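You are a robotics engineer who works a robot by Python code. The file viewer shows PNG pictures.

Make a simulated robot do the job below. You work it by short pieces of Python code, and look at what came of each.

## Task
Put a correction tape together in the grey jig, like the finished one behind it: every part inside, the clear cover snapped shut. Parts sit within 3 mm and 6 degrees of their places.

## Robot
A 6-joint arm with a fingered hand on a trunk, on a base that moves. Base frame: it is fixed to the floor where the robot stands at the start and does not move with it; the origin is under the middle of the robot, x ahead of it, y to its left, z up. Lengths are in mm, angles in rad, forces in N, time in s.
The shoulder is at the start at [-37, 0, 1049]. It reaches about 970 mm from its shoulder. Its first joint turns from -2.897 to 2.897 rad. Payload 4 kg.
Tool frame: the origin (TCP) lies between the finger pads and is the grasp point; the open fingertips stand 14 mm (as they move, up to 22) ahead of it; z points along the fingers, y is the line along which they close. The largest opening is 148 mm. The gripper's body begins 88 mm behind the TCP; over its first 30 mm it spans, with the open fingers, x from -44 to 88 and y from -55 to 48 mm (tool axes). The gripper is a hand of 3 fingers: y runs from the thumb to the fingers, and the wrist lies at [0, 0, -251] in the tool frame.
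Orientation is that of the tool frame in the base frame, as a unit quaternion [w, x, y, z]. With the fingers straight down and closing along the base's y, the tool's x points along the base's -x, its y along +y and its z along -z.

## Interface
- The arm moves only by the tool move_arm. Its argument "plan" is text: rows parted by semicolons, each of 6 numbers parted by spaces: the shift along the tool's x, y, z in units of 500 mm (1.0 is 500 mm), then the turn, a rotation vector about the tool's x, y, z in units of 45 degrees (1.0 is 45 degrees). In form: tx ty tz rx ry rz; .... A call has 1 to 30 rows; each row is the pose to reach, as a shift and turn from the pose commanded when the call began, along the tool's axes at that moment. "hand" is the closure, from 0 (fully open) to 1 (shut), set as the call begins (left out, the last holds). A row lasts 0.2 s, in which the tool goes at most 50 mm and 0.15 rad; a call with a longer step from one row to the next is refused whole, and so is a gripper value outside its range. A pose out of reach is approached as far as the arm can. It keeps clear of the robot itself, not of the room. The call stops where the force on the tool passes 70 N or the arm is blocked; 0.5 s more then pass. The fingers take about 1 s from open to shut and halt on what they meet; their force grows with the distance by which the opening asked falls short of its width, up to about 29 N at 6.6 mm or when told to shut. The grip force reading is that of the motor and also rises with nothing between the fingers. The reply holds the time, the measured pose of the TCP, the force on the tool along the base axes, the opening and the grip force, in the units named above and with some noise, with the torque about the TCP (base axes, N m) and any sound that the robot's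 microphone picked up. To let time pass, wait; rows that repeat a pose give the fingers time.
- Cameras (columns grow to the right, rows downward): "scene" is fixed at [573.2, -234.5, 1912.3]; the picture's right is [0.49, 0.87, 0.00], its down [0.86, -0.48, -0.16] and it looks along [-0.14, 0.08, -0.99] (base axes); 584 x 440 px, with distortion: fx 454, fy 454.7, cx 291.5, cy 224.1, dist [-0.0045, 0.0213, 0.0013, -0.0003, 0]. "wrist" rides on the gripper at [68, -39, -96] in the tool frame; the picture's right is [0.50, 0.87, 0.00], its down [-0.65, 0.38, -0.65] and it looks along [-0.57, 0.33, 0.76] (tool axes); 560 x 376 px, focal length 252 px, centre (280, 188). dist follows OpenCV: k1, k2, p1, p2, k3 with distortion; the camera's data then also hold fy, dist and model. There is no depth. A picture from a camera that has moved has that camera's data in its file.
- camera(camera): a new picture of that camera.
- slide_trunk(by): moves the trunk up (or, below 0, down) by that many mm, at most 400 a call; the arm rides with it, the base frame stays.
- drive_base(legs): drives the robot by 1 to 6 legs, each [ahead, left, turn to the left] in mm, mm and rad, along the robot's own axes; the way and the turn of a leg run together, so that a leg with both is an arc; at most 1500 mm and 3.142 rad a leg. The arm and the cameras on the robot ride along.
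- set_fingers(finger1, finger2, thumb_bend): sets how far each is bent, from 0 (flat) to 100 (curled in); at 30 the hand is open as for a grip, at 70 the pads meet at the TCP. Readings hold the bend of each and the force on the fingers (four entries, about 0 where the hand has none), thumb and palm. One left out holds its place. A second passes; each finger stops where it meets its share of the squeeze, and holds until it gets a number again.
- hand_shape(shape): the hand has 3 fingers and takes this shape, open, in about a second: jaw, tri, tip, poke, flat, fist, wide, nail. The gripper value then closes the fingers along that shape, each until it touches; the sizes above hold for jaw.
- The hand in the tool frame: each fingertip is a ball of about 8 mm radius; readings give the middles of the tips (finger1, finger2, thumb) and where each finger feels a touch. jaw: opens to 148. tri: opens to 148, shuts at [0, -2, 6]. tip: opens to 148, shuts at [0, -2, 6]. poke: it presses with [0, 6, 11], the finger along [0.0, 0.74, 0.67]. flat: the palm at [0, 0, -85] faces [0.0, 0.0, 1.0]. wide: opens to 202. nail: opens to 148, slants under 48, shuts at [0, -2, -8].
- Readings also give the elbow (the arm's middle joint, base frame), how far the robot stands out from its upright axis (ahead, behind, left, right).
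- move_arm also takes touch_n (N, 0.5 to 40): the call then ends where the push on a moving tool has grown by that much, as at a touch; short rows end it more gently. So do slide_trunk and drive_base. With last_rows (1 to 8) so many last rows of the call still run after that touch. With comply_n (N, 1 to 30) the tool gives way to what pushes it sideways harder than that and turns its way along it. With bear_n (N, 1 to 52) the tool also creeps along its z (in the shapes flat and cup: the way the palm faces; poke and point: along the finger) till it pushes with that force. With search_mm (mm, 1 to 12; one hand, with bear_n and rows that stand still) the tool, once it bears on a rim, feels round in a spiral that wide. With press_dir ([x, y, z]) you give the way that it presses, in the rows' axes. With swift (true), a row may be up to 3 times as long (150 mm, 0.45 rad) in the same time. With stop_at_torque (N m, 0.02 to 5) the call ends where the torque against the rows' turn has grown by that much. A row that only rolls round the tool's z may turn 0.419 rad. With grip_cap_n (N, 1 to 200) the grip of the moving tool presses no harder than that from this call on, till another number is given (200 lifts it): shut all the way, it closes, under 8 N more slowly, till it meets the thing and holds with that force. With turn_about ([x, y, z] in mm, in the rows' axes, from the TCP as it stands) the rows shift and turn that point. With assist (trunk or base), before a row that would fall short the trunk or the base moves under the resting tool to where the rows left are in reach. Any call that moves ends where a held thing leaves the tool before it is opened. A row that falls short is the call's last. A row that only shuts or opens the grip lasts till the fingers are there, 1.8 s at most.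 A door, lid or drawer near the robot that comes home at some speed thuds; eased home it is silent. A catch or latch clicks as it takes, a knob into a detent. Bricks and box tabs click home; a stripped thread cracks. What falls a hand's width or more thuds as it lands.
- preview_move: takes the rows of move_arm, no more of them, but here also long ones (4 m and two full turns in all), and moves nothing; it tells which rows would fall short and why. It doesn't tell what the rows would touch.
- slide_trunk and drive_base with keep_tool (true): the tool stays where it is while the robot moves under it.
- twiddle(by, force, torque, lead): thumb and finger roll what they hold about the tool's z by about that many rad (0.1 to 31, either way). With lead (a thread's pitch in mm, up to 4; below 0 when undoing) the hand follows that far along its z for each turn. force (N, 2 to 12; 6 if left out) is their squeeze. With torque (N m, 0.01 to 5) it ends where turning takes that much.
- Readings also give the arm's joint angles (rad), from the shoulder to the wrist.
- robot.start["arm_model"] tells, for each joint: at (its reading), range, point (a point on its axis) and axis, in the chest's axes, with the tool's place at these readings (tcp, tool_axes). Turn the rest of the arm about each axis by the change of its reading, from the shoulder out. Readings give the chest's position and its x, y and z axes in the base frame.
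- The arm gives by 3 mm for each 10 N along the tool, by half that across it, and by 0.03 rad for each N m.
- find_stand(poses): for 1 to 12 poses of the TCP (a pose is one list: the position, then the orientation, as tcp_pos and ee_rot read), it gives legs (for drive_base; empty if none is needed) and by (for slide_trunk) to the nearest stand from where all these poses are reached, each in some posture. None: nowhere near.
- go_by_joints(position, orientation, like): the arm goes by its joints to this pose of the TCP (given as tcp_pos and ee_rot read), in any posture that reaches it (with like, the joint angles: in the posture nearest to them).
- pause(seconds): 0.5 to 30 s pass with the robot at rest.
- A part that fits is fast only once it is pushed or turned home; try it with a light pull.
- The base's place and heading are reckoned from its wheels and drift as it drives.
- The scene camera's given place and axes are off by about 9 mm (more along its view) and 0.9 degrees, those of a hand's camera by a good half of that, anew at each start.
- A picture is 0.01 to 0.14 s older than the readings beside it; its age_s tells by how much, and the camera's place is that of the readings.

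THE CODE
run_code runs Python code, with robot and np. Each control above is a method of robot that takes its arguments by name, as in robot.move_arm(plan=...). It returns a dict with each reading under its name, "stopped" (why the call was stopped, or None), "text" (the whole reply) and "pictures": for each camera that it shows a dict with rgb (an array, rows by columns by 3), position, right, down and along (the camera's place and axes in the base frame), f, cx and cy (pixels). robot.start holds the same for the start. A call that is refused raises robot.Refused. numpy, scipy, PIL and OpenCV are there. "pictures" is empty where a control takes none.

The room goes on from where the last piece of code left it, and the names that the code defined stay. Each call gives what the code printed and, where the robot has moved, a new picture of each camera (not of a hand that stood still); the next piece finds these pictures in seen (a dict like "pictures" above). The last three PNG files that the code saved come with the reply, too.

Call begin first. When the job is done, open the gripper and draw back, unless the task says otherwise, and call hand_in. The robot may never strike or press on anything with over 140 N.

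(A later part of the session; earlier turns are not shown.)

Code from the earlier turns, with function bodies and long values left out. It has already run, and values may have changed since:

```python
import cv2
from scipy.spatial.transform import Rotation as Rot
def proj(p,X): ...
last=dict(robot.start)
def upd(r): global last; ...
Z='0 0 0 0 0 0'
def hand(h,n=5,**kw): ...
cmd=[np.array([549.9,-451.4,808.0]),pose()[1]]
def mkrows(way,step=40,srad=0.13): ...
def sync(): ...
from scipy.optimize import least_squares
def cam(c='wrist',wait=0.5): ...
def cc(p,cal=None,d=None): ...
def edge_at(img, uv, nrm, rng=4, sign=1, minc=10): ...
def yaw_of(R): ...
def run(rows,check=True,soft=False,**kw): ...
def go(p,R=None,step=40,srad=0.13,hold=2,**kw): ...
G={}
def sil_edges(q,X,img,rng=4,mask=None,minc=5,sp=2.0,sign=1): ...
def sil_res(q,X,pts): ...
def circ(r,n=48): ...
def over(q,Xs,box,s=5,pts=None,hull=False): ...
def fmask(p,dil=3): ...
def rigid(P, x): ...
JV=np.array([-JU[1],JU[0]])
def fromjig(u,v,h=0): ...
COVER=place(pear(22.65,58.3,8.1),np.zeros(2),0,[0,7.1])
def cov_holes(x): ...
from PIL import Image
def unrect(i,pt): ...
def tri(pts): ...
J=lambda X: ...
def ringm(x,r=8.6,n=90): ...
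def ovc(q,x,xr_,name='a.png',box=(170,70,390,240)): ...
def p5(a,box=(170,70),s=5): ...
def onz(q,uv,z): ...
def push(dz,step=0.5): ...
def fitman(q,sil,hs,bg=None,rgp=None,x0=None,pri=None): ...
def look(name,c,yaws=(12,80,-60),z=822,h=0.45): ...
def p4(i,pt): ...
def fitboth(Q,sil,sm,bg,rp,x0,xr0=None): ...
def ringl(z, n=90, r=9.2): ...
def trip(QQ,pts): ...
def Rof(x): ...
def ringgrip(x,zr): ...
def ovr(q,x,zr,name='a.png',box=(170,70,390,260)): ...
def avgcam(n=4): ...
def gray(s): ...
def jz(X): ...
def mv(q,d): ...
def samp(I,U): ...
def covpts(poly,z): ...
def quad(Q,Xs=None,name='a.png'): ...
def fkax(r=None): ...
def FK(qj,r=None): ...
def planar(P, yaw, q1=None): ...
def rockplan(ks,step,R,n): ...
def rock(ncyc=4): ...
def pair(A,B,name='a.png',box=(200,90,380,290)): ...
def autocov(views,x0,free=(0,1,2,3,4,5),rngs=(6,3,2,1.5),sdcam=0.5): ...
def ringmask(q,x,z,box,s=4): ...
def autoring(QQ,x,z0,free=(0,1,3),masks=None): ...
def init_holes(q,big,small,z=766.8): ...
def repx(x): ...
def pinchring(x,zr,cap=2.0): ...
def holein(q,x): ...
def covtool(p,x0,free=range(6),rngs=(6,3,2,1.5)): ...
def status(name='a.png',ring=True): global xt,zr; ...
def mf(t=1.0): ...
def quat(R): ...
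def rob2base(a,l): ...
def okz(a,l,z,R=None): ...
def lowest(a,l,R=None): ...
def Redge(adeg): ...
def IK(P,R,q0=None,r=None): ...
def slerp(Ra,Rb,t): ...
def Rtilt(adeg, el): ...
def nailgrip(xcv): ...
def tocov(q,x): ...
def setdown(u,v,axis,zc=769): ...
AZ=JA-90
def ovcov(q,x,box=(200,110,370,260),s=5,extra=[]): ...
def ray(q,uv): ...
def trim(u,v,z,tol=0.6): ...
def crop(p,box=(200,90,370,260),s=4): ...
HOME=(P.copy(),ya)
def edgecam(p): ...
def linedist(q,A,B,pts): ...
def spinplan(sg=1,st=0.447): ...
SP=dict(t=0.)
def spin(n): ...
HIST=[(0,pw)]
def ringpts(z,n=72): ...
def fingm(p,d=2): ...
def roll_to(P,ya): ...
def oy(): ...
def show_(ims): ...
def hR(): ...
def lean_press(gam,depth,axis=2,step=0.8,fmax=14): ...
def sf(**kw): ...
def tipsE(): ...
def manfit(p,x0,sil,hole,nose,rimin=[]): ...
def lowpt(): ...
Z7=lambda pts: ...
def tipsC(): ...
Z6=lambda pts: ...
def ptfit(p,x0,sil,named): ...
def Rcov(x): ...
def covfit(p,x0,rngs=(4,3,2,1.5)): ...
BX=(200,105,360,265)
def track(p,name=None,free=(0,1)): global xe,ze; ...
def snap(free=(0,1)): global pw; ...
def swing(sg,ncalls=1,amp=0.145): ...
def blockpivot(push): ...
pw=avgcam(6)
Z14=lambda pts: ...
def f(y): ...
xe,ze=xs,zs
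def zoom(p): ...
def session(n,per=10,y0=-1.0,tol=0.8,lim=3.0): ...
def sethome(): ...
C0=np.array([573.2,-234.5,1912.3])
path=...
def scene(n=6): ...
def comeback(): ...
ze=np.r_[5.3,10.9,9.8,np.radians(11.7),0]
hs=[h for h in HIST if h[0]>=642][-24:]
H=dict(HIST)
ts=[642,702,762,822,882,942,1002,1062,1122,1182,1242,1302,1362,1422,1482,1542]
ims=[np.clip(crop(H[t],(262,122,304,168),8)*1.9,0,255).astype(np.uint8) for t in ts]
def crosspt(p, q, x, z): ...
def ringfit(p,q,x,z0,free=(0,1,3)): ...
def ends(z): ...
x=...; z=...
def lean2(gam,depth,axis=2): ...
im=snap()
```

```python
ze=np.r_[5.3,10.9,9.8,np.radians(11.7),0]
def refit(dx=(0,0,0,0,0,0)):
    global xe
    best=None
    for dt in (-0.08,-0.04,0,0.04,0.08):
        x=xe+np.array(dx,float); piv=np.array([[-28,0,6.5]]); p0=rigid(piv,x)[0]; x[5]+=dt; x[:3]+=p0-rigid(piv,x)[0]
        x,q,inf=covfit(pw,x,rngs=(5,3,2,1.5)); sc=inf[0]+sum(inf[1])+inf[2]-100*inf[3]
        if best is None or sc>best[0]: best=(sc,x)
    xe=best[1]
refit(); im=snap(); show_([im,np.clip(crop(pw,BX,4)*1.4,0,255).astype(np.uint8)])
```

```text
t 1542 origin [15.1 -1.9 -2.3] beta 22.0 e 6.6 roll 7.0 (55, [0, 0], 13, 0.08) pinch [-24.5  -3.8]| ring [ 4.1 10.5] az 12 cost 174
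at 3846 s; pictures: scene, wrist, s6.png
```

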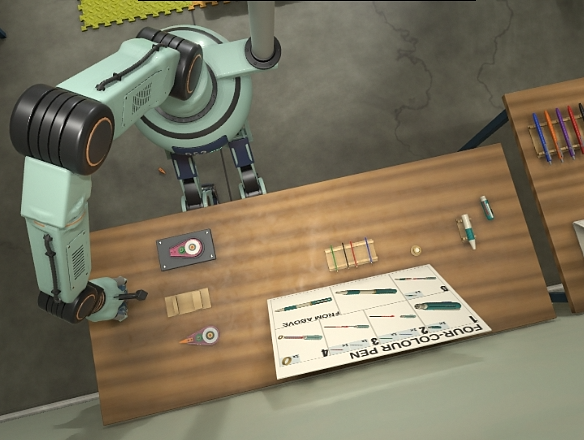

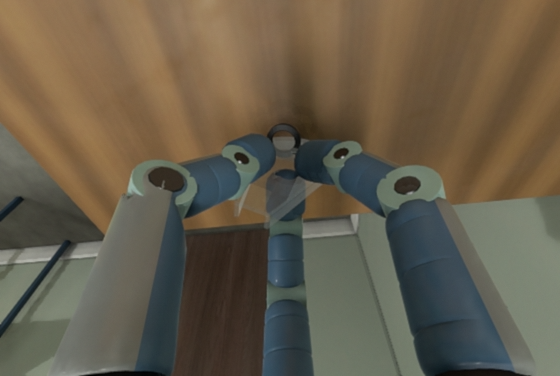

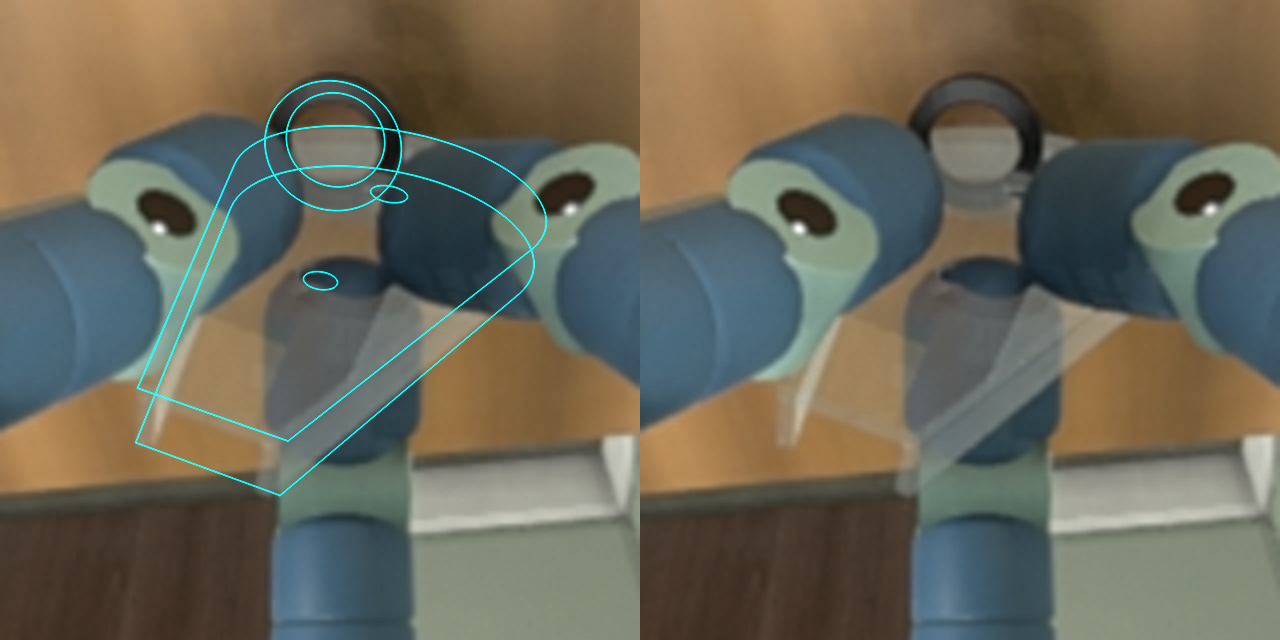

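```python
def topfit(ps,x0,z0):
    q={k:ps[k] for k in ('position','right','down','along','f','cx','cy','rgb')}; im=ps['rgbf']; S=100*(im[...,0]-im[...,2])/(im.sum(2)+10); Lg=np.log(im.mean(2)+5)*30
    b=cv2.GaussianBlur(im,(0,0),0.8); M=cv2.dilate(((b[...,2]-b[...,0]>8)|(b.min(2)>205)).astype(np.uint8),np.ones((5,5),np.uint8)); x=np.array(x0,float); z=np.array(z0,float)
    HH=np.c_[circ(2.7,24),np.full(24,6.5)]
    for rng in (8,5,3,2):
        E=sil_edges(q,rigid(COVER,x),S,rng,M,1.0,1.0,1); Eh=sil_edges(q,rigid(HH,x),-S,min(rng,4),M,0.7,1.0,1); xs=x.copy()
        def f(y):
            x=xs.copy(); x[:4]+=y*[1,1,3,0.03]; return np.r_[sil_res(q,rigid(COVER,x),E),sil_res(q,rigid(HH,x),Eh)*0.7]/0.4
        s=least_squares(f,np.zeros(4),loss='cauchy'); x[:4]+=s.x*[1,1,3,0.03]
    mdl=lambda z:rigid(ringpts(z)[:,2:].reshape(-1,3),x)
    c=proj(q,rigid(z[None,:3],x))[0].astype(int); sub=im[c[1]-28:c[1]+28,c[0]-28:c[0]+28]; dk=((sub[...,0]<112)&(np.abs(sub[...,0]-sub[...,2])<14)).astype(np.uint8); dk=cv2.morphologyEx(cv2.morphologyEx(dk,cv2.MORPH_OPEN,np.ones((2,2),np.uint8)),cv2.MORPH_CLOSE,np.ones((9,9),np.uint8))
    for rng in (5,3,2,1.5):
        Er=sil_edges(q,mdl(z),Lg,rng,M,1.0,1.0,1); zs=z.copy()
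        def f(y):
            z=zs.copy(); z[[0,1,3]]+=y*[1,1,0.1]; return sil_res(q,mdl(z),Er)/0.4
        s2=least_squares(f,np.zeros(3),loss='cauchy'); z[[0,1,3]]+=s2.x*[1,1,0.1]
    print('TOP t %d ring %s az %.1f ends %s n %d %d %d'%(SP['t'],z[:2].round(2),np.degrees(z[3]),ends(z),len(E),len(Eh),len(Er)))
    c=proj(q,rigid(np.array([[-8,2,6.]]),x))[0].astype(int); box=(c[0]-55,c[1]-60,c[0]+55,c[1]+60)
    return x,z,np.hstack([over(q,cov_holes(x)+[rigid(COVER[50:],x),mdl(z)[0::2]],box,7),crop(ps,box,7)])
def covworld():
    Rw=hR()@Rcov(xe); pos=cmd[0]+hR()@xe[:3]; n=Rw[:,2]; ax=np.cross([0,0,1],n); rv=ax/np.linalg.norm(ax)*np.arccos(n[2]); Rz=Rot.from_rotvec(-rv).as_matrix()@Rw
    return np.r_[pos,np.arctan2(Rz[1,0],Rz[0,0]),rv[:2]]
TOFF=np.zeros(3); TOPS=[]
def topview():
    global ze,TOFF
    roll_to(HOME[0],-137)
    for P,R in path: go(P,R,step=20,srad=0.05,soft=True)
    tgt=np.array([450,-290,760.]); d=(tgt-C0)/np.linalg.norm(tgt-C0); nrm=hR()@Rcov(xe)[:,2]; ax=np.cross(nrm,-d); R2=Rot.from_rotvec(ax/np.linalg.norm(ax)*np.arcsin(np.linalg.norm(ax))).as_matrix()@cmd[1]
    P2=C0+d*250-(R2@Redge(0).T)@rigid(np.array([[-5,4,6.]]),xe)[0]; go(P2,R2,step=15,srad=0.04,soft=True)
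    ps=scene(8); x0=covworld(); TOPS.append([SP['t'],ps,x0,ze.copy()]); comeback(); return ps,x0
session(5,y0=-2.5,tol=1.5)
ps,x0=topview(); q=ps; c=proj(ps,x0[None,:3])[0].astype(int)
Image.fromarray(over(ps,cov_holes(x0)+[rigid(COVER[50:],x0)],(c[0]-70,c[1]-85,c[0]+70,c[1]+55),7)).save('c3.png')
```

```text
t 1602 origin [15.3 -1.4 -3.7] beta 21.0 e 8.8 roll 7.9 (57, [2, 0], 13, 0.04) pinch [-24.8  -4.1]| ring [ 4.1 10.1] az 12 cost 170
t 1662 origin [13.9 -0.5 -2.2] beta 18.3 e 10.1 roll 8.2 (54, [3, 0], 13, 0.11) pinch [-23.   -4.2]| ring [4.2 9.1] az 12 cost 173
t 1722 origin [16.8 -4.1 -4.5] beta 15.5 e 9.6 roll 3.4 (86, [2, 0], 7, 0.08) pinch [-29.2   0.1]| ring [ 4.6 11.1] az 12 cost 170
moved in hand
[1.1, 2.8, 0.0, 0.0, 1.0, 0.0] [[11.1, 9.1, 6.5], [-3.0, 1.7, 2.0], [-0.1, -14.2, 6.3]] [13.8  3.9 14.2] 03:54
[1.0, 2.5, 0.1, 0.1, 0.9, 0.0] [0.548, 0.49, 0.0, 1.834, 0.15, 0.667, 0.0]
at 4098 s; pictures: scene, wrist, s0.png, c3.png
```

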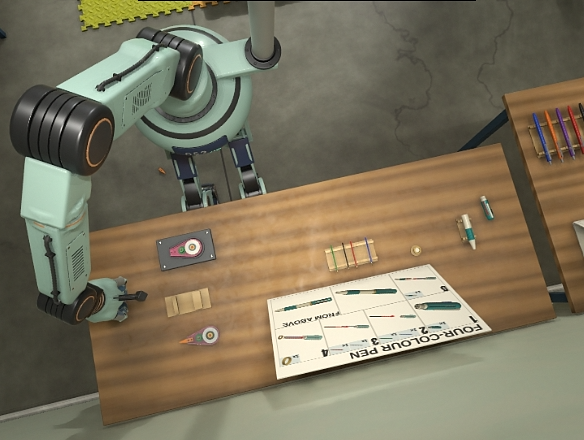

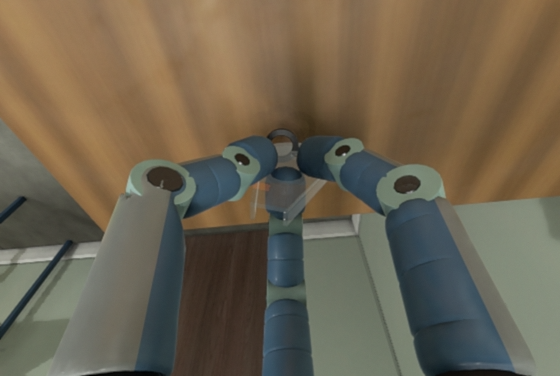

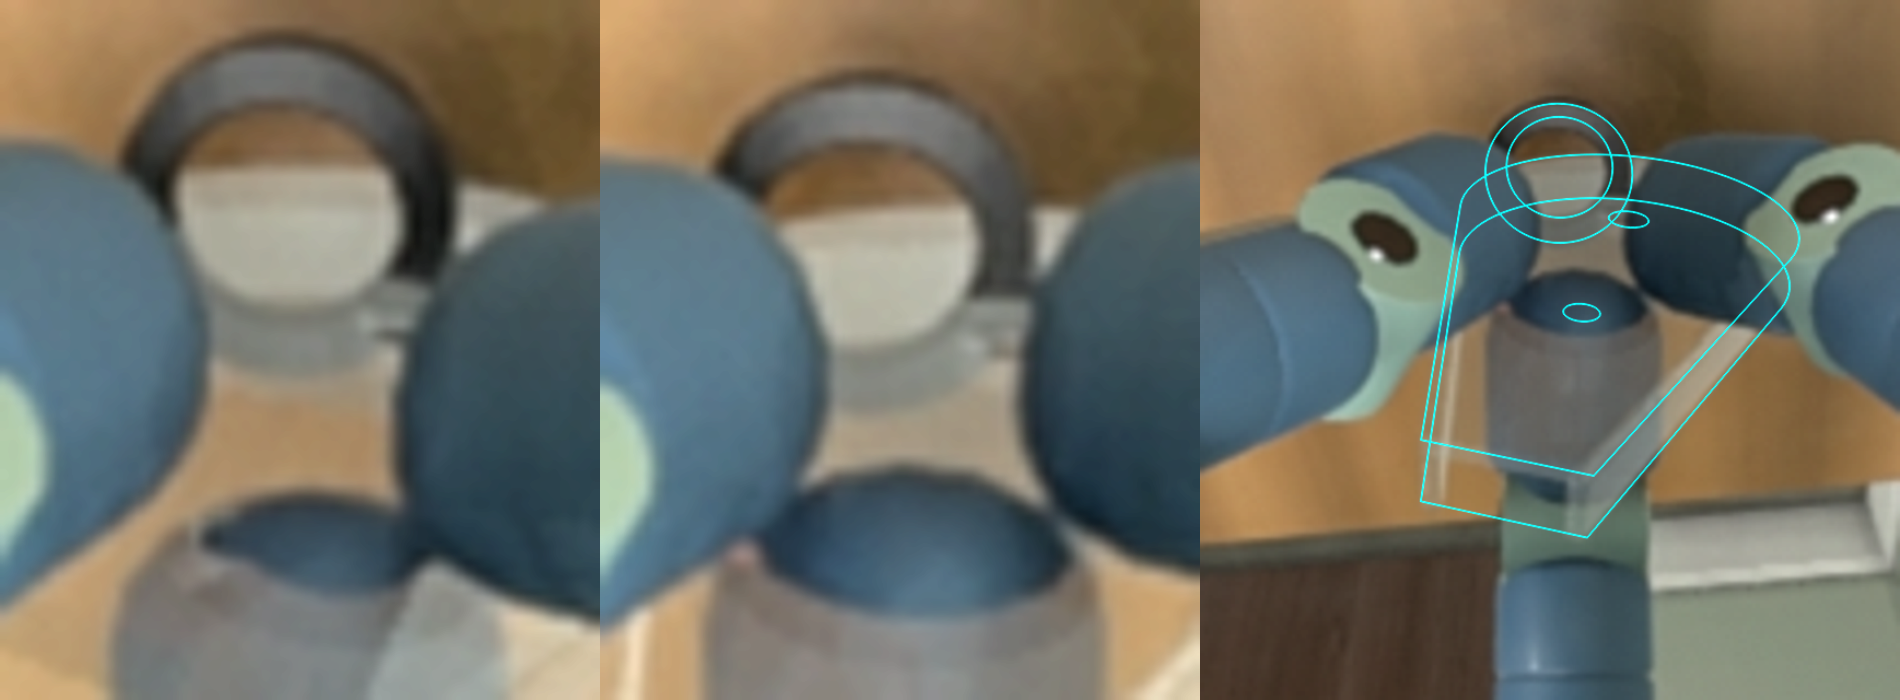

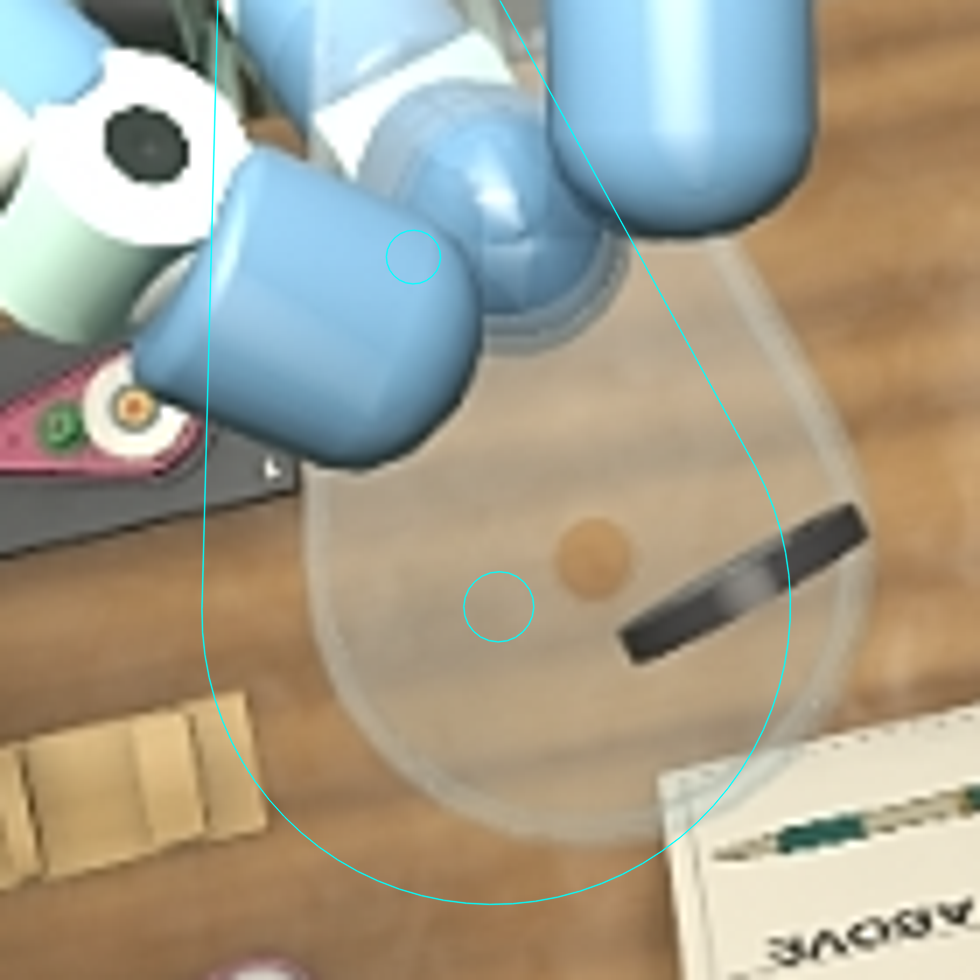

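```python
def laydown():
    go(HOME[0]+[0,0,6],HOME[1],soft=True); roll_to(HOME[0]+[0,0,6],-137)
    Rl=Rtilt(AZ,40); Hl=Rl@Redge(0).T; X=rigid(COVER,xe)@Hl.T; low=X[np.argmin(X[:,2])]; print(low)
    P=fromjig(-190,-40); P[2]=830; go(P,step=15,soft=True); go(P,Rl,srad=0.08,soft=True)
    P[2]=760.4-low[2]+0.5; go(P,step=3,soft=True); ims=[crop(avgcam(2),BX,3)]
    for b in (68,64): sf(finger2=b); ims.append(crop(avgcam(2),BX,3))
    return ims
ims=laydown(); show_([np.clip(i*1.3,0,255).astype(np.uint8) for i in ims]); print(last['tcp_pos'])
```

```text
[ 25.05 -16.8  -45.44]
{'finger2': 68} [68.0, 67.0, 67.0] [[9.9, 5.3, 7.1], [-11.0, 6.9, 4.9], [-0.6, -13.1, 5.3]] [0.0, 0.0, 0.0, 0.0, 0.1, 0.0] 0.2 None
{'finger2': 64} [68.0, 65.0, 67.0] [[9.9, 5.3, 7.1], [-14.6, 8.2, 6.3], [-0.6, -13.1, 5.3]] [0.1, 0.0, 0.0, 0.1, 0.0, 0.1] 0.0 None
[319.1, -578.4, 807.0]
at 4111 s; pictures: scene, wrist, s1.png
```

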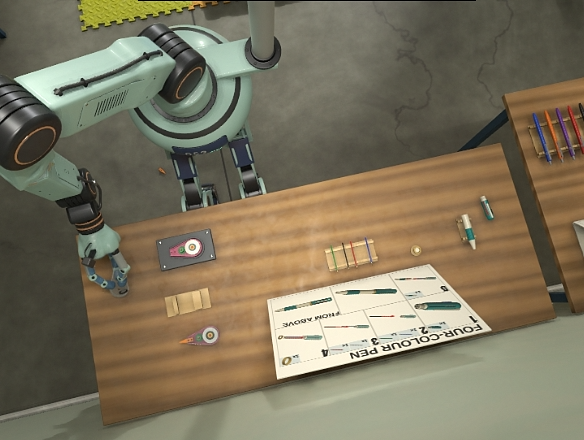

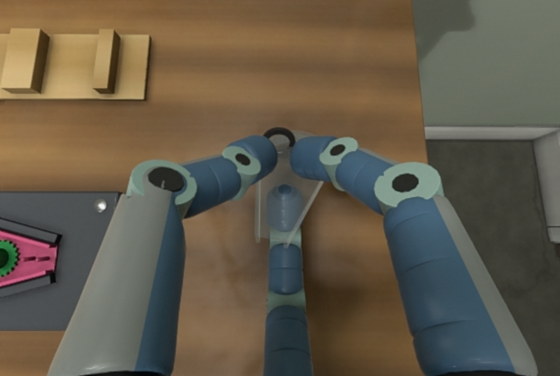

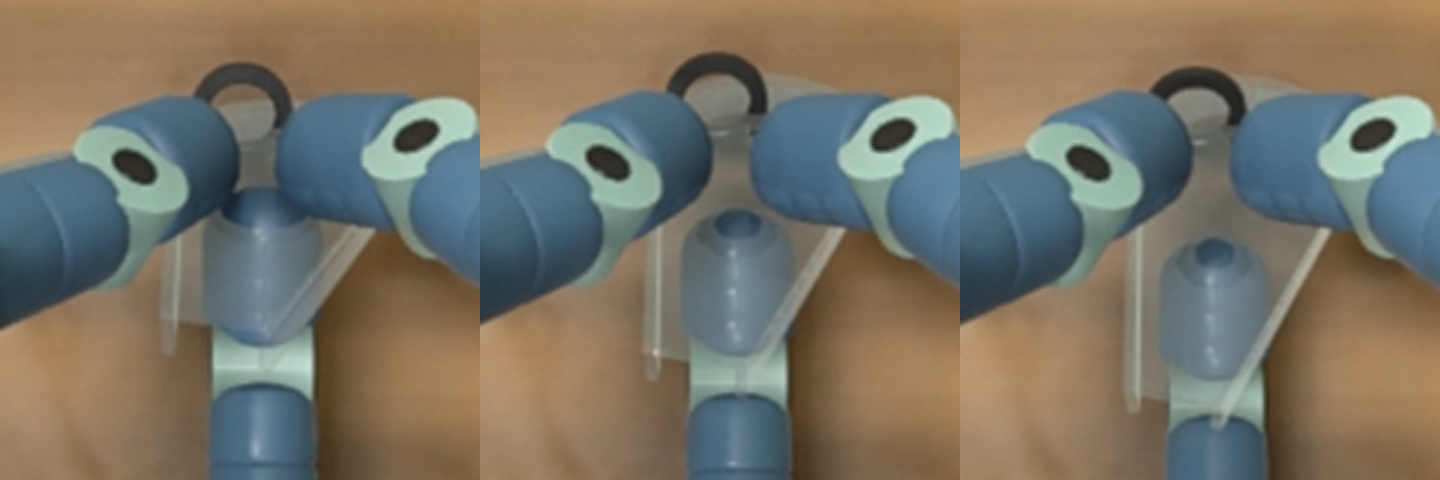

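```python
upd(robot.pause(seconds=12)); ims=[crop(avgcam(2),BX,3)]
sf(finger2=58); ims.append(crop(avgcam(2),BX,3))
print(np.array(last['fingertips'])@cmd[1].T+cmd[0])
p=cmd[0].copy(); p[2]-=6; go(p,step=1,soft=True); ims.append(crop(avgcam(2),BX,3))
p=cmd[0].copy(); p[:2]+=JV*10; go(p,step=1.5,soft=True); ims.append(crop(avgcam(2),BX,3)); print(last['ft_force'])
show_([np.clip(i*1.3,0,255).astype(np.uint8) for i in ims])
```

```text
{'finger2': 58} [68.0, 59.0, 67.0] [[9.9, 5.3, 7.1], [-24.9, 13.8, 4.7], [-0.6, -13.1, 5.3]] [0.0, 0.1, 0.0, 0.0, 0.0, 0.0] 0.0 None
[[ 324.88 -589.7   806.31]
 [ 303.44 -572.91  777.92]
 [ 329.77 -569.05  807.55]]
[0.0, 0.4, 0.4]
at 4130 s; pictures: scene, wrist, s2.png
```

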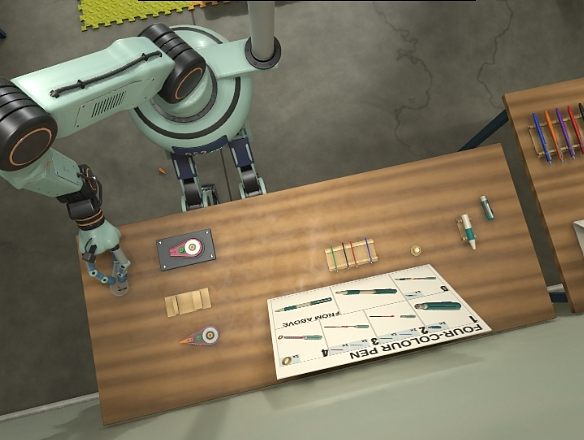

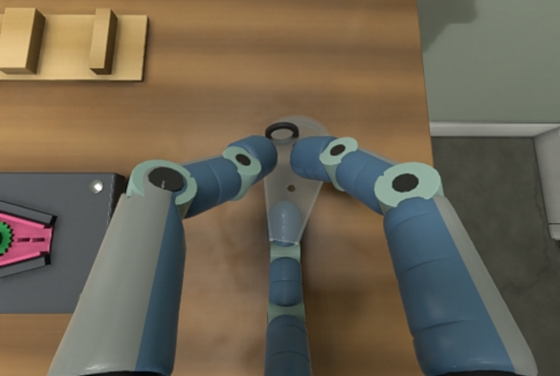

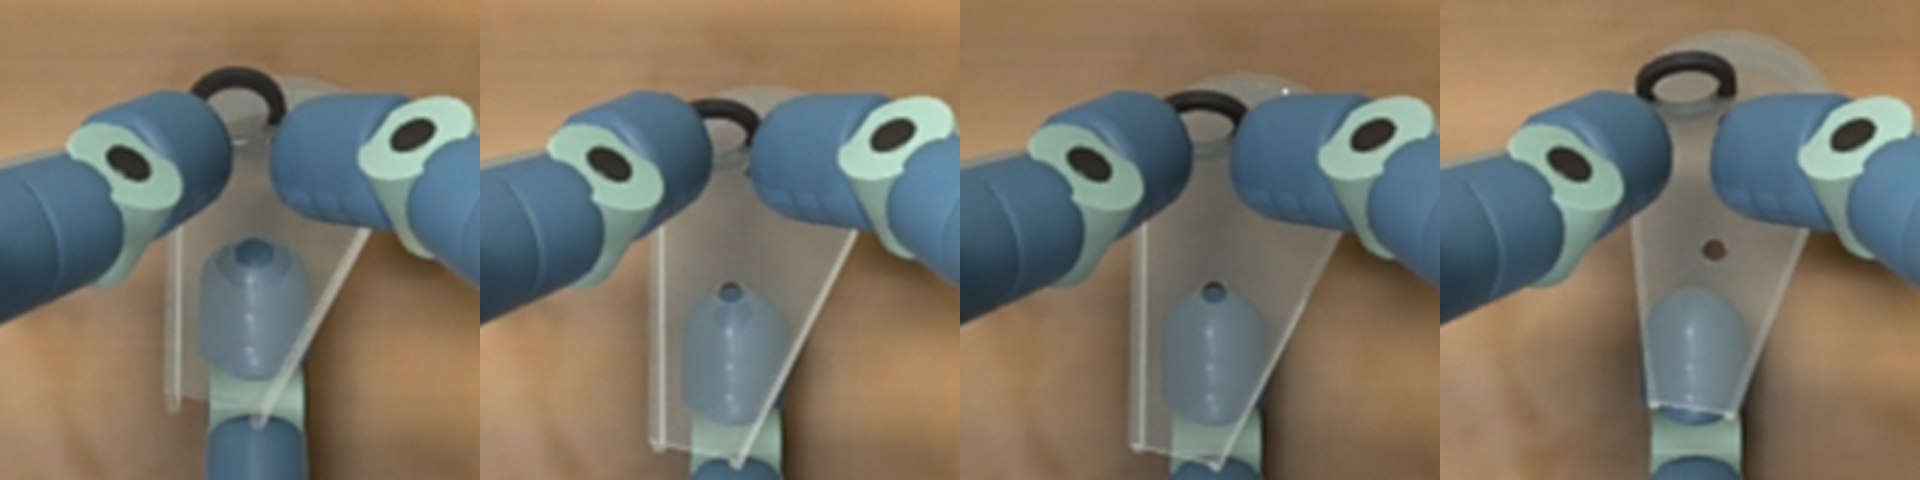

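```python
p=cmd[0].copy(); p[:2]+=JV*32; go(p,step=2,soft=True)
p=cmd[0].copy(); p[2]=850; go(p,step=8,soft=True); go(p,Rtilt(AZ,90),srad=0.1)
upd(robot.hand_shape(shape='nail')); hand(0.45,6)
P=fromjig(-190,-60); go([P[0],P[1],825],-100); pw=cam(); Image.fromarray(cv2.resize(pw['rgb'],None,fx=2,fy=2,interpolation=cv2.INTER_CUBIC)).save('c1.png')
```

```text
at 4143 s; pictures: scene, wrist, c1.png
```

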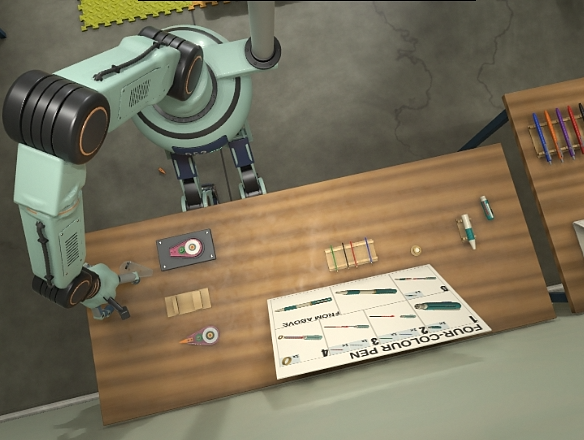

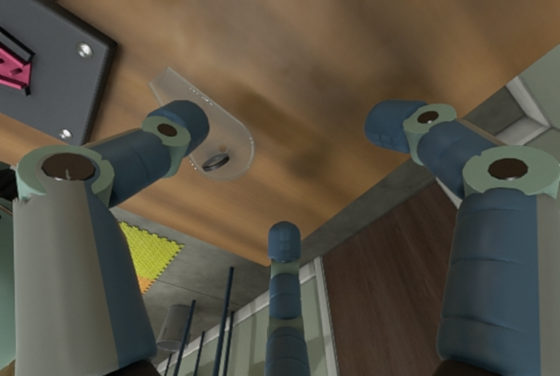

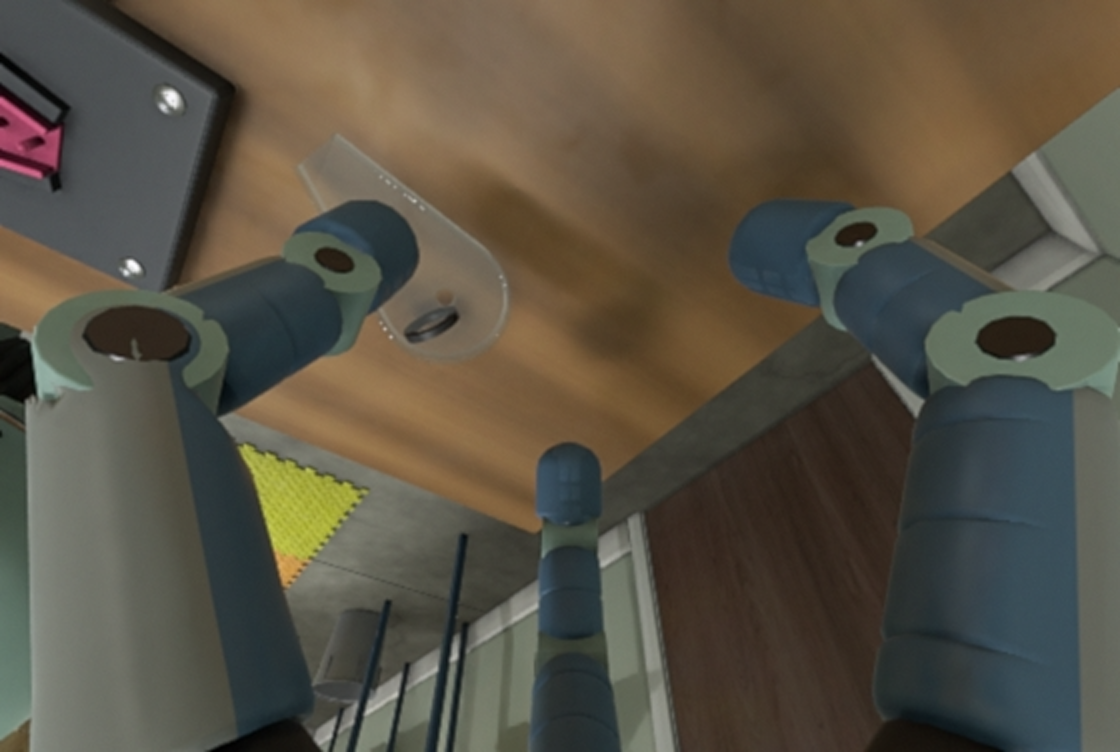

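```python
q=cc(pw); a=onz(q,[[222.5,149]],766.8)[0]; b=onz(q,[[159,78]],765)[0]; d=a-b; x0=np.r_[a[:2],760.3,np.arctan2(d[1],d[0]),0,0]; print(J(a[None]),J(b[None]),np.degrees(x0[3]))
V=look('c10',rigid(np.array([[-8,0,0.]]),x0)[0,:2],yaws=(-110,-40,30),z=818)
xcv,QQ=autocov(G['c10'],x0); print(xcv[:3].round(2),np.degrees(xcv[3:]).round(1),J(xcv[None,:3]))
zr=autoring(QQ,xcv,np.r_[5.3,10.9,10.3,0.2,0],free=(0,1,3))
ims=[]
for q in QQ:
    c=proj(q,rigid(np.array([[-8,0,5.]]),xcv))[0].astype(int); P=ringpts(zr)
    ims.append(over(q,cov_holes(xcv)+[rigid(P[:,k],xcv) for k in (2,3)],(c[0]-62,c[1]-55,c[0]+62,c[1]+55),5))
show_(ims)
```

```text
[[-168.7  -16.6  766.8]] [[-115.1  -36.6  765. ]] -127.32133023967143
  cov n [[236, 0, 5], [236, 0, 0], [168, 0, 0]] med 0.16
[ 303.38 -550.29  768.35] [-127.3    6.4   17. ] [[-168.1  -17.2  768.3]]
  ring [41.69 48.66 10.3 ] normal az/el [-76.7   0. ] r 64.1 az 49 cost 777
at 4152 s; pictures: scene, wrist, s3.png
```

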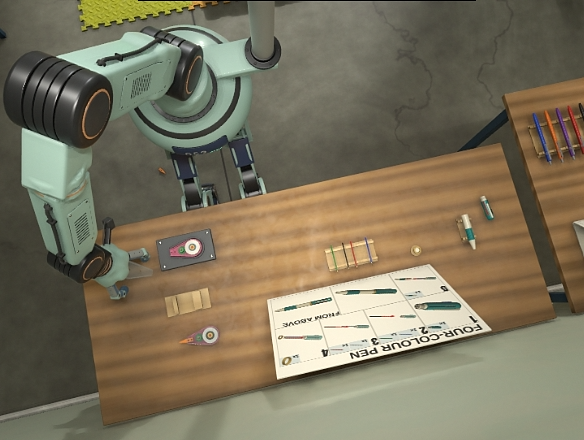

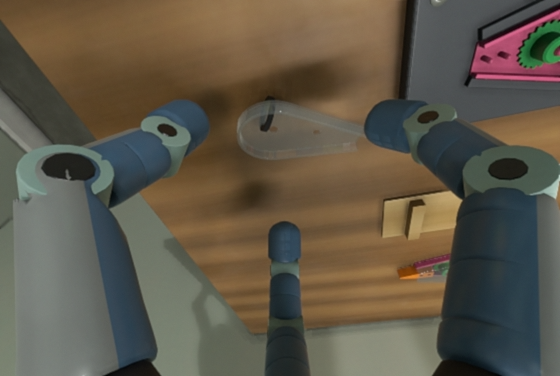

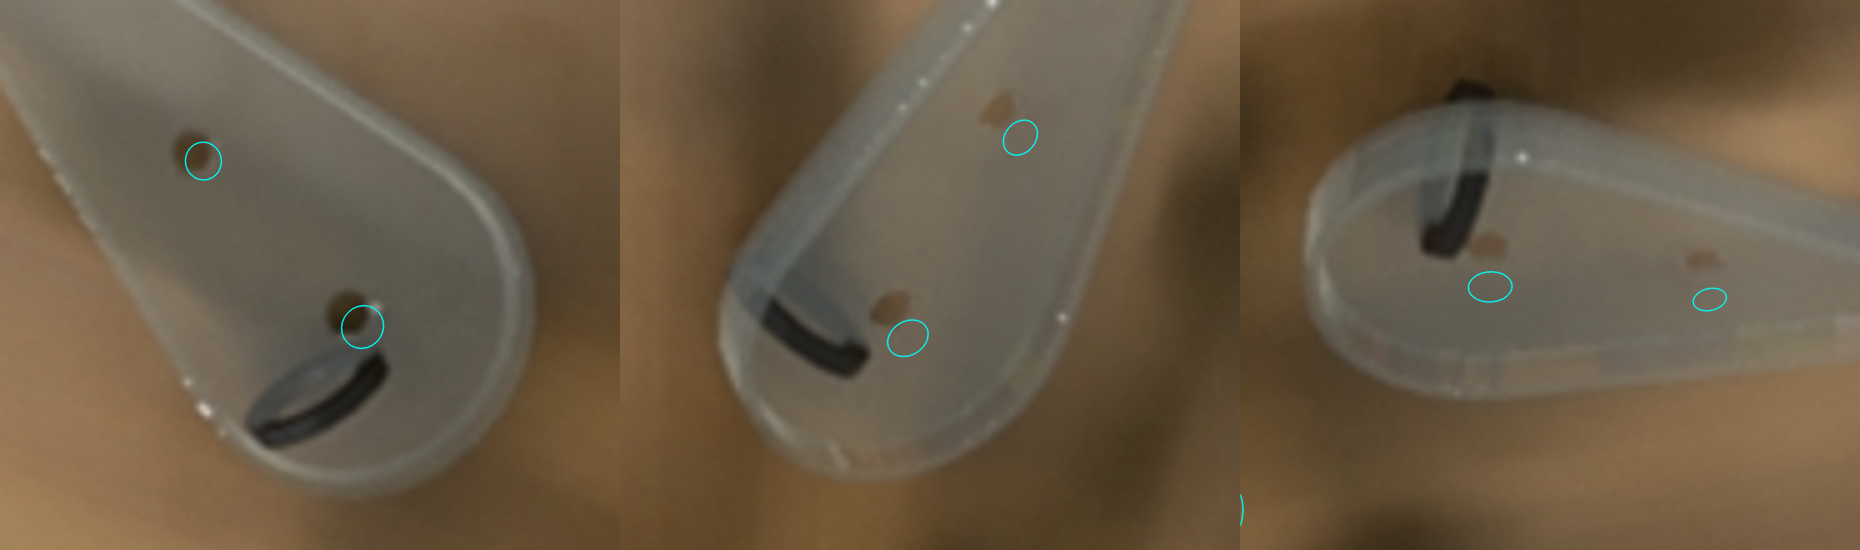

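```python
HZ=[6.5]
def cov_holes(x): return [rigid(np.c_[circ(r,24)+[a,0],np.full(24,HZ[0])],x) for a,r in((0,2.7),(-28,2.1))]
HZ[0]=0.8
xu,QQ=autocov(G['c10'],xcv); print(xu[:3].round(2),np.degrees(xu[3:]).round(1),J(xu[None,:3]))
def ringfit_multi(QQ,x,z0,free=(0,1,2,3),rngs=(4,2.5,1.5)):
    z=np.array(z0,float); free=list(free); mdl=lambda z:rigid(ringpts(z)[:,2:].reshape(-1,3),x); sc=np.array([1,1,1,.1,.1])[free]
    I=[np.log(q['rgb'][...,0].astype(np.float32)+5)*30 for q in QQ]; M=[fmask(q,2) for q in QQ]
    for rng in rngs:
        E=[sil_edges(q,mdl(z),im,rng,m,1.2,1.0,1) for q,im,m in zip(QQ,I,M)]; zs=z.copy()
        def f(y):
            z=zs.copy(); z[free]+=y*sc; return np.concatenate([sil_res(q,mdl(z),e)/.4 for q,e in zip(QQ,E)])
        s=least_squares(f,np.zeros(len(free)),loss='cauchy'); z[free]+=s.x*sc
    print('  ring',z[:3].round(2),np.degrees(z[3:]).round(1),[len(e) for e in E],'med %.2f'%(np.median(np.abs(s.fun))*.4)); return z
zu=ringfit_multi(QQ,xu,np.r_[5.3,-10.9,-3.0,-0.2,0],free=(0,1,2,3,4))
print('lowest ring z',rigid(ringpts(zu).reshape(-1,3),xu)[:,2].min(),'lowest cover z',rigid(COVER,xu)[:,2].min())
ims=[]
for q in QQ:
    c=proj(q,rigid(np.array([[-8,0,5.]]),xu))[0].astype(int); P=ringpts(zu)
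    ims.append(over(q,cov_holes(xu)+[rigid(P[:,k],xu) for k in (2,3)]+[rigid(COVER[50:],xu)],(c[0]-62,c[1]-55,c[0]+62,c[1]+55),5))
show_(ims)
```

```text
cov n [[236, 0, 13], [236, 11, 11], [168, 5, 6]] med 0.18
[ 303.39 -550.29  768.3 ] [-127.4    6.4   17. ] [[-168.   -17.2  768.3]]
  ring [  4.98 -10.48  -2.12] [-13.2   0.1] [73, 56, 70] med 0.16
lowest ring z 759.6658134621986 lowest cover z 760.6521938458628
at 4152 s; pictures: s4.png
```

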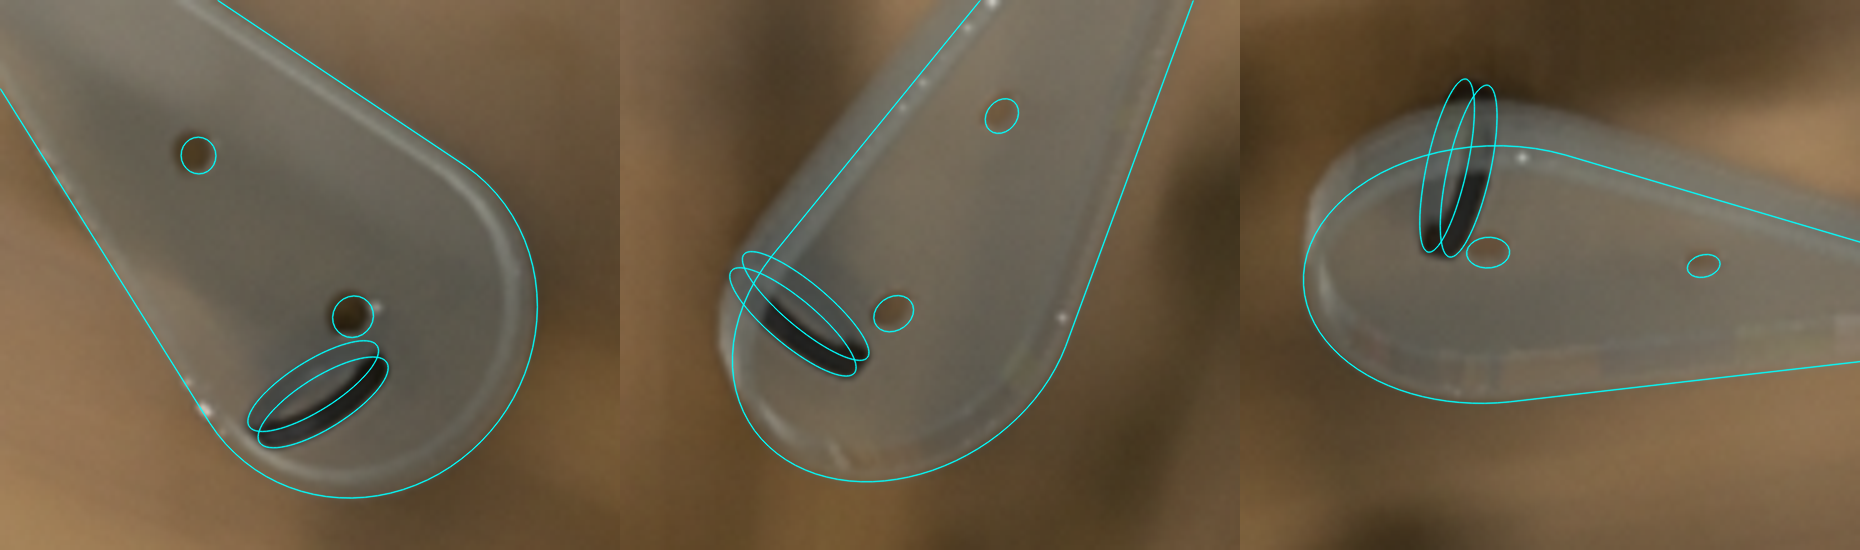

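```python
Rc=Rcov(xu); yv=Rc@np.array([np.cos(np.pi/3),np.sin(np.pi/3),0]); zv=-Rc[:,2]; Rg=np.c_[np.cross(yv,zv),yv,zv]
P0=xu[:3]-0.9*Rc[:,0]
go([P0[0],P0[1],818],-67); r=hand(0.665,6); print(r['fingertips'])
go(P0-zv*35,Rg,step=10,srad=0.08); go(P0-zv*10,Rg,step=5)
pw=cam(); q=cc(pw); print('T err',(q['T']-(P0-zv*10)).round(1)); 
x1,_=autocov([pw],xu,free=(0,1,3),sdcam=0.01); d=x1[:3]-xu[:3]-(q['T']-cmd[0]); print('shift',d.round(1))
P0=P0+np.clip(d,-2,2)*[1,1,0]
rows=mkrows([(P0-zv*10,Rg),(P0+zv*1,Rg)],0.6); r=run(rows[:30],soft=True,touch_n=2.2); print(r['stopped'],((np.array(r['tcp_pos'])-P0)@zv).round(1),r['ft_force'])
pw=cam(); show_([np.clip(over(cc(pw),cov_holes(x1)+[rigid(COVER[50:],x1)],(150,90,410,290),4)*1.3,0,255).astype(np.uint8)])
```

```text
[[27.7, 16.4, -7.1], [-27.8, 15.5, -7.0], [-0.3, -32.9, -6.6]]
T err [ 0.3  0.1 -1.5]
  cov n [[241, 1, 8]] med 0.21
shift [-0.4  0.1  1.5]
stopped in row 17: the force on the tool changed by as much as was asked; the commanded pose now lies on the row's line, as far along as the tool got -2.5 [-0.3, -0.7, 0.9]
at 4165 s; pictures: scene, wrist, s5.png
```

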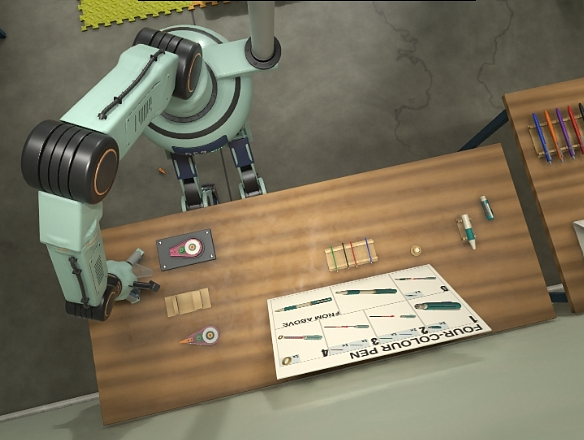

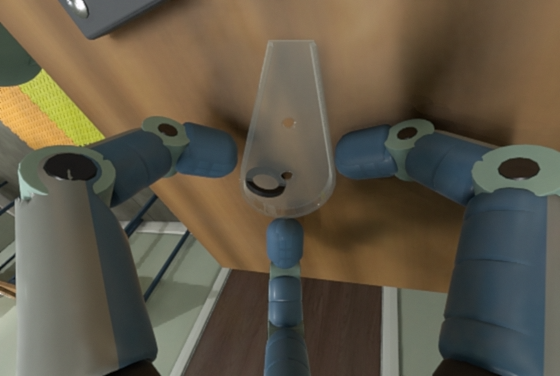

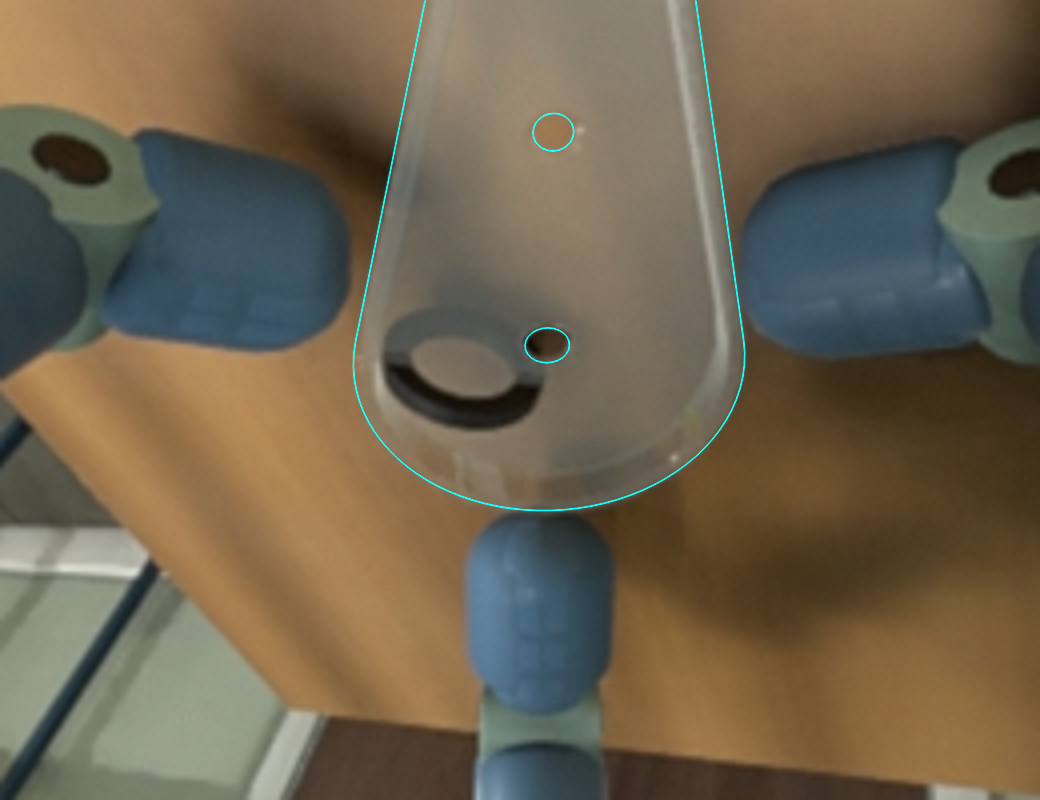

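```python
upd(robot.move_arm(plan=';'.join([Z]*5),bear_n=3)); sync(); print(((np.array(last['tcp_pos'])-P0)@zv).round(1),last['ft_force'])
r=hand(1.0,10,grip_cap_n=3,bear_n=3); sync(); print(r['fingertips'],r['finger forces'],((np.array(r['tcp_pos'])-P0)@zv).round(1))
p=cmd[0].copy(); p[2]+=6; go(p,step=1.5,soft=True); print(last['finger forces'])
pw=avgcam(3); xt=np.array([-1.0,-0.5,-2.0,np.radians(-150),0,0]); xt,qt=covtool(pw,xt,rngs=(8,5,3,2,1.5))
show_([np.clip(over(qt,cov_holes(xt)+[rigid(COVER[50:],xt),rigid(COVER[:50],xt)],(170,20,390,250),4)*1.3,0,255).astype(np.uint8)])
```

```text
-2.5 [-0.6, 0.3, 4.8]
[[25.1, 14.4, -8.0], [-25.1, 12.7, -8.4], [0.2, -29.8, -7.7]] [3.0, 1.6, 0.0, 0.0, 2.6, 0.0] -0.4
[3.0, 2.6, 0.0, 0.0, 3.2, 0.0]
  cov n [[201, 0, 18]] med 0.17
  in tool: hole -0.4 -1.7 rim z 4.2 yaw 149.0 tilt [11.  2.]
at 4172 s; pictures: scene, wrist, s6.png
```

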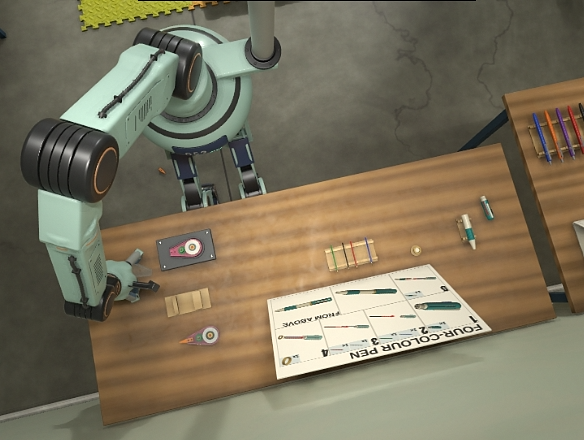

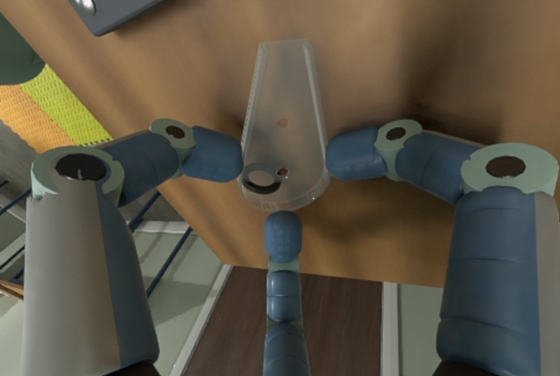

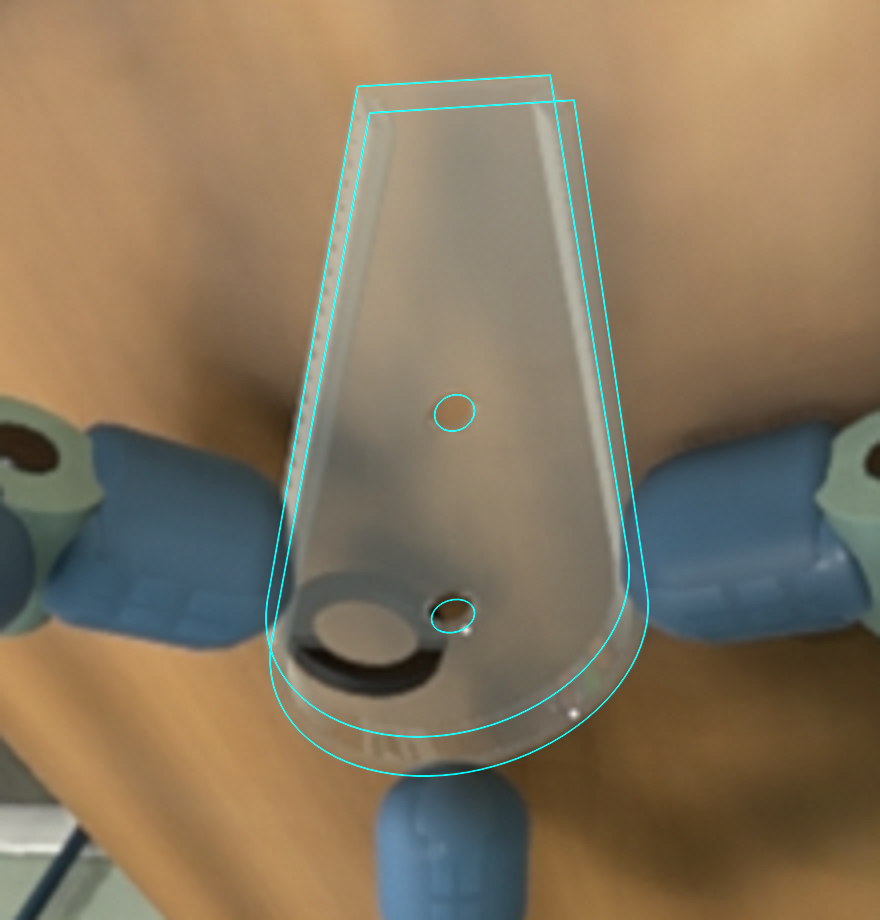

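```python
FL=np.diag([1,-1,-1.])
def toolpose_for(Rw,Xc,Xw):
    # tool pose that gives the held cover the world rotation Rw with its point Xc at Xw
    R=Rw@Rcov(xt).T@FL; return Xw-R@FL@rigid(np.array([Xc],float),xt)[0],R
BETA=24; Rw=Rot.from_euler('z',AZ+180+BETA,degrees=True).as_matrix()
Pq,Rq=toolpose_for(Rw,zu[:3],np.r_[fromjig(-200,10)[:2],760.4+10.2+5]); print(Pq,yaw_of(Rq))
p=cmd[0].copy(); p[2]+=4; go(p,step=2,soft=True); go(Pq,Rq,step=4,srad=0.05,soft=True); print(last['finger forces'])
pw=avgcam(3); xt,qt=covtool(pw,xt,rngs=(4,2,1.5))
show_([np.clip(over(qt,cov_holes(xt)+[rigid(COVER[50:],xt),rigid(COVER[:50],xt)],(170,20,390,250),4)*1.3,0,255).astype(np.uint8)])
```

```text
[ 274.14 -583.6   782.18] -114.06061902384458
[2.5, 2.4, 0.0, 0.1, 2.9, 0.1]
  cov n [[202, 0, 19]] med 0.14
  in tool: hole -0.7 -1.6 rim z 4.0 yaw 150.5 tilt [11.4  1.9]
at 4178 s; pictures: scene, wrist, s0.png
```

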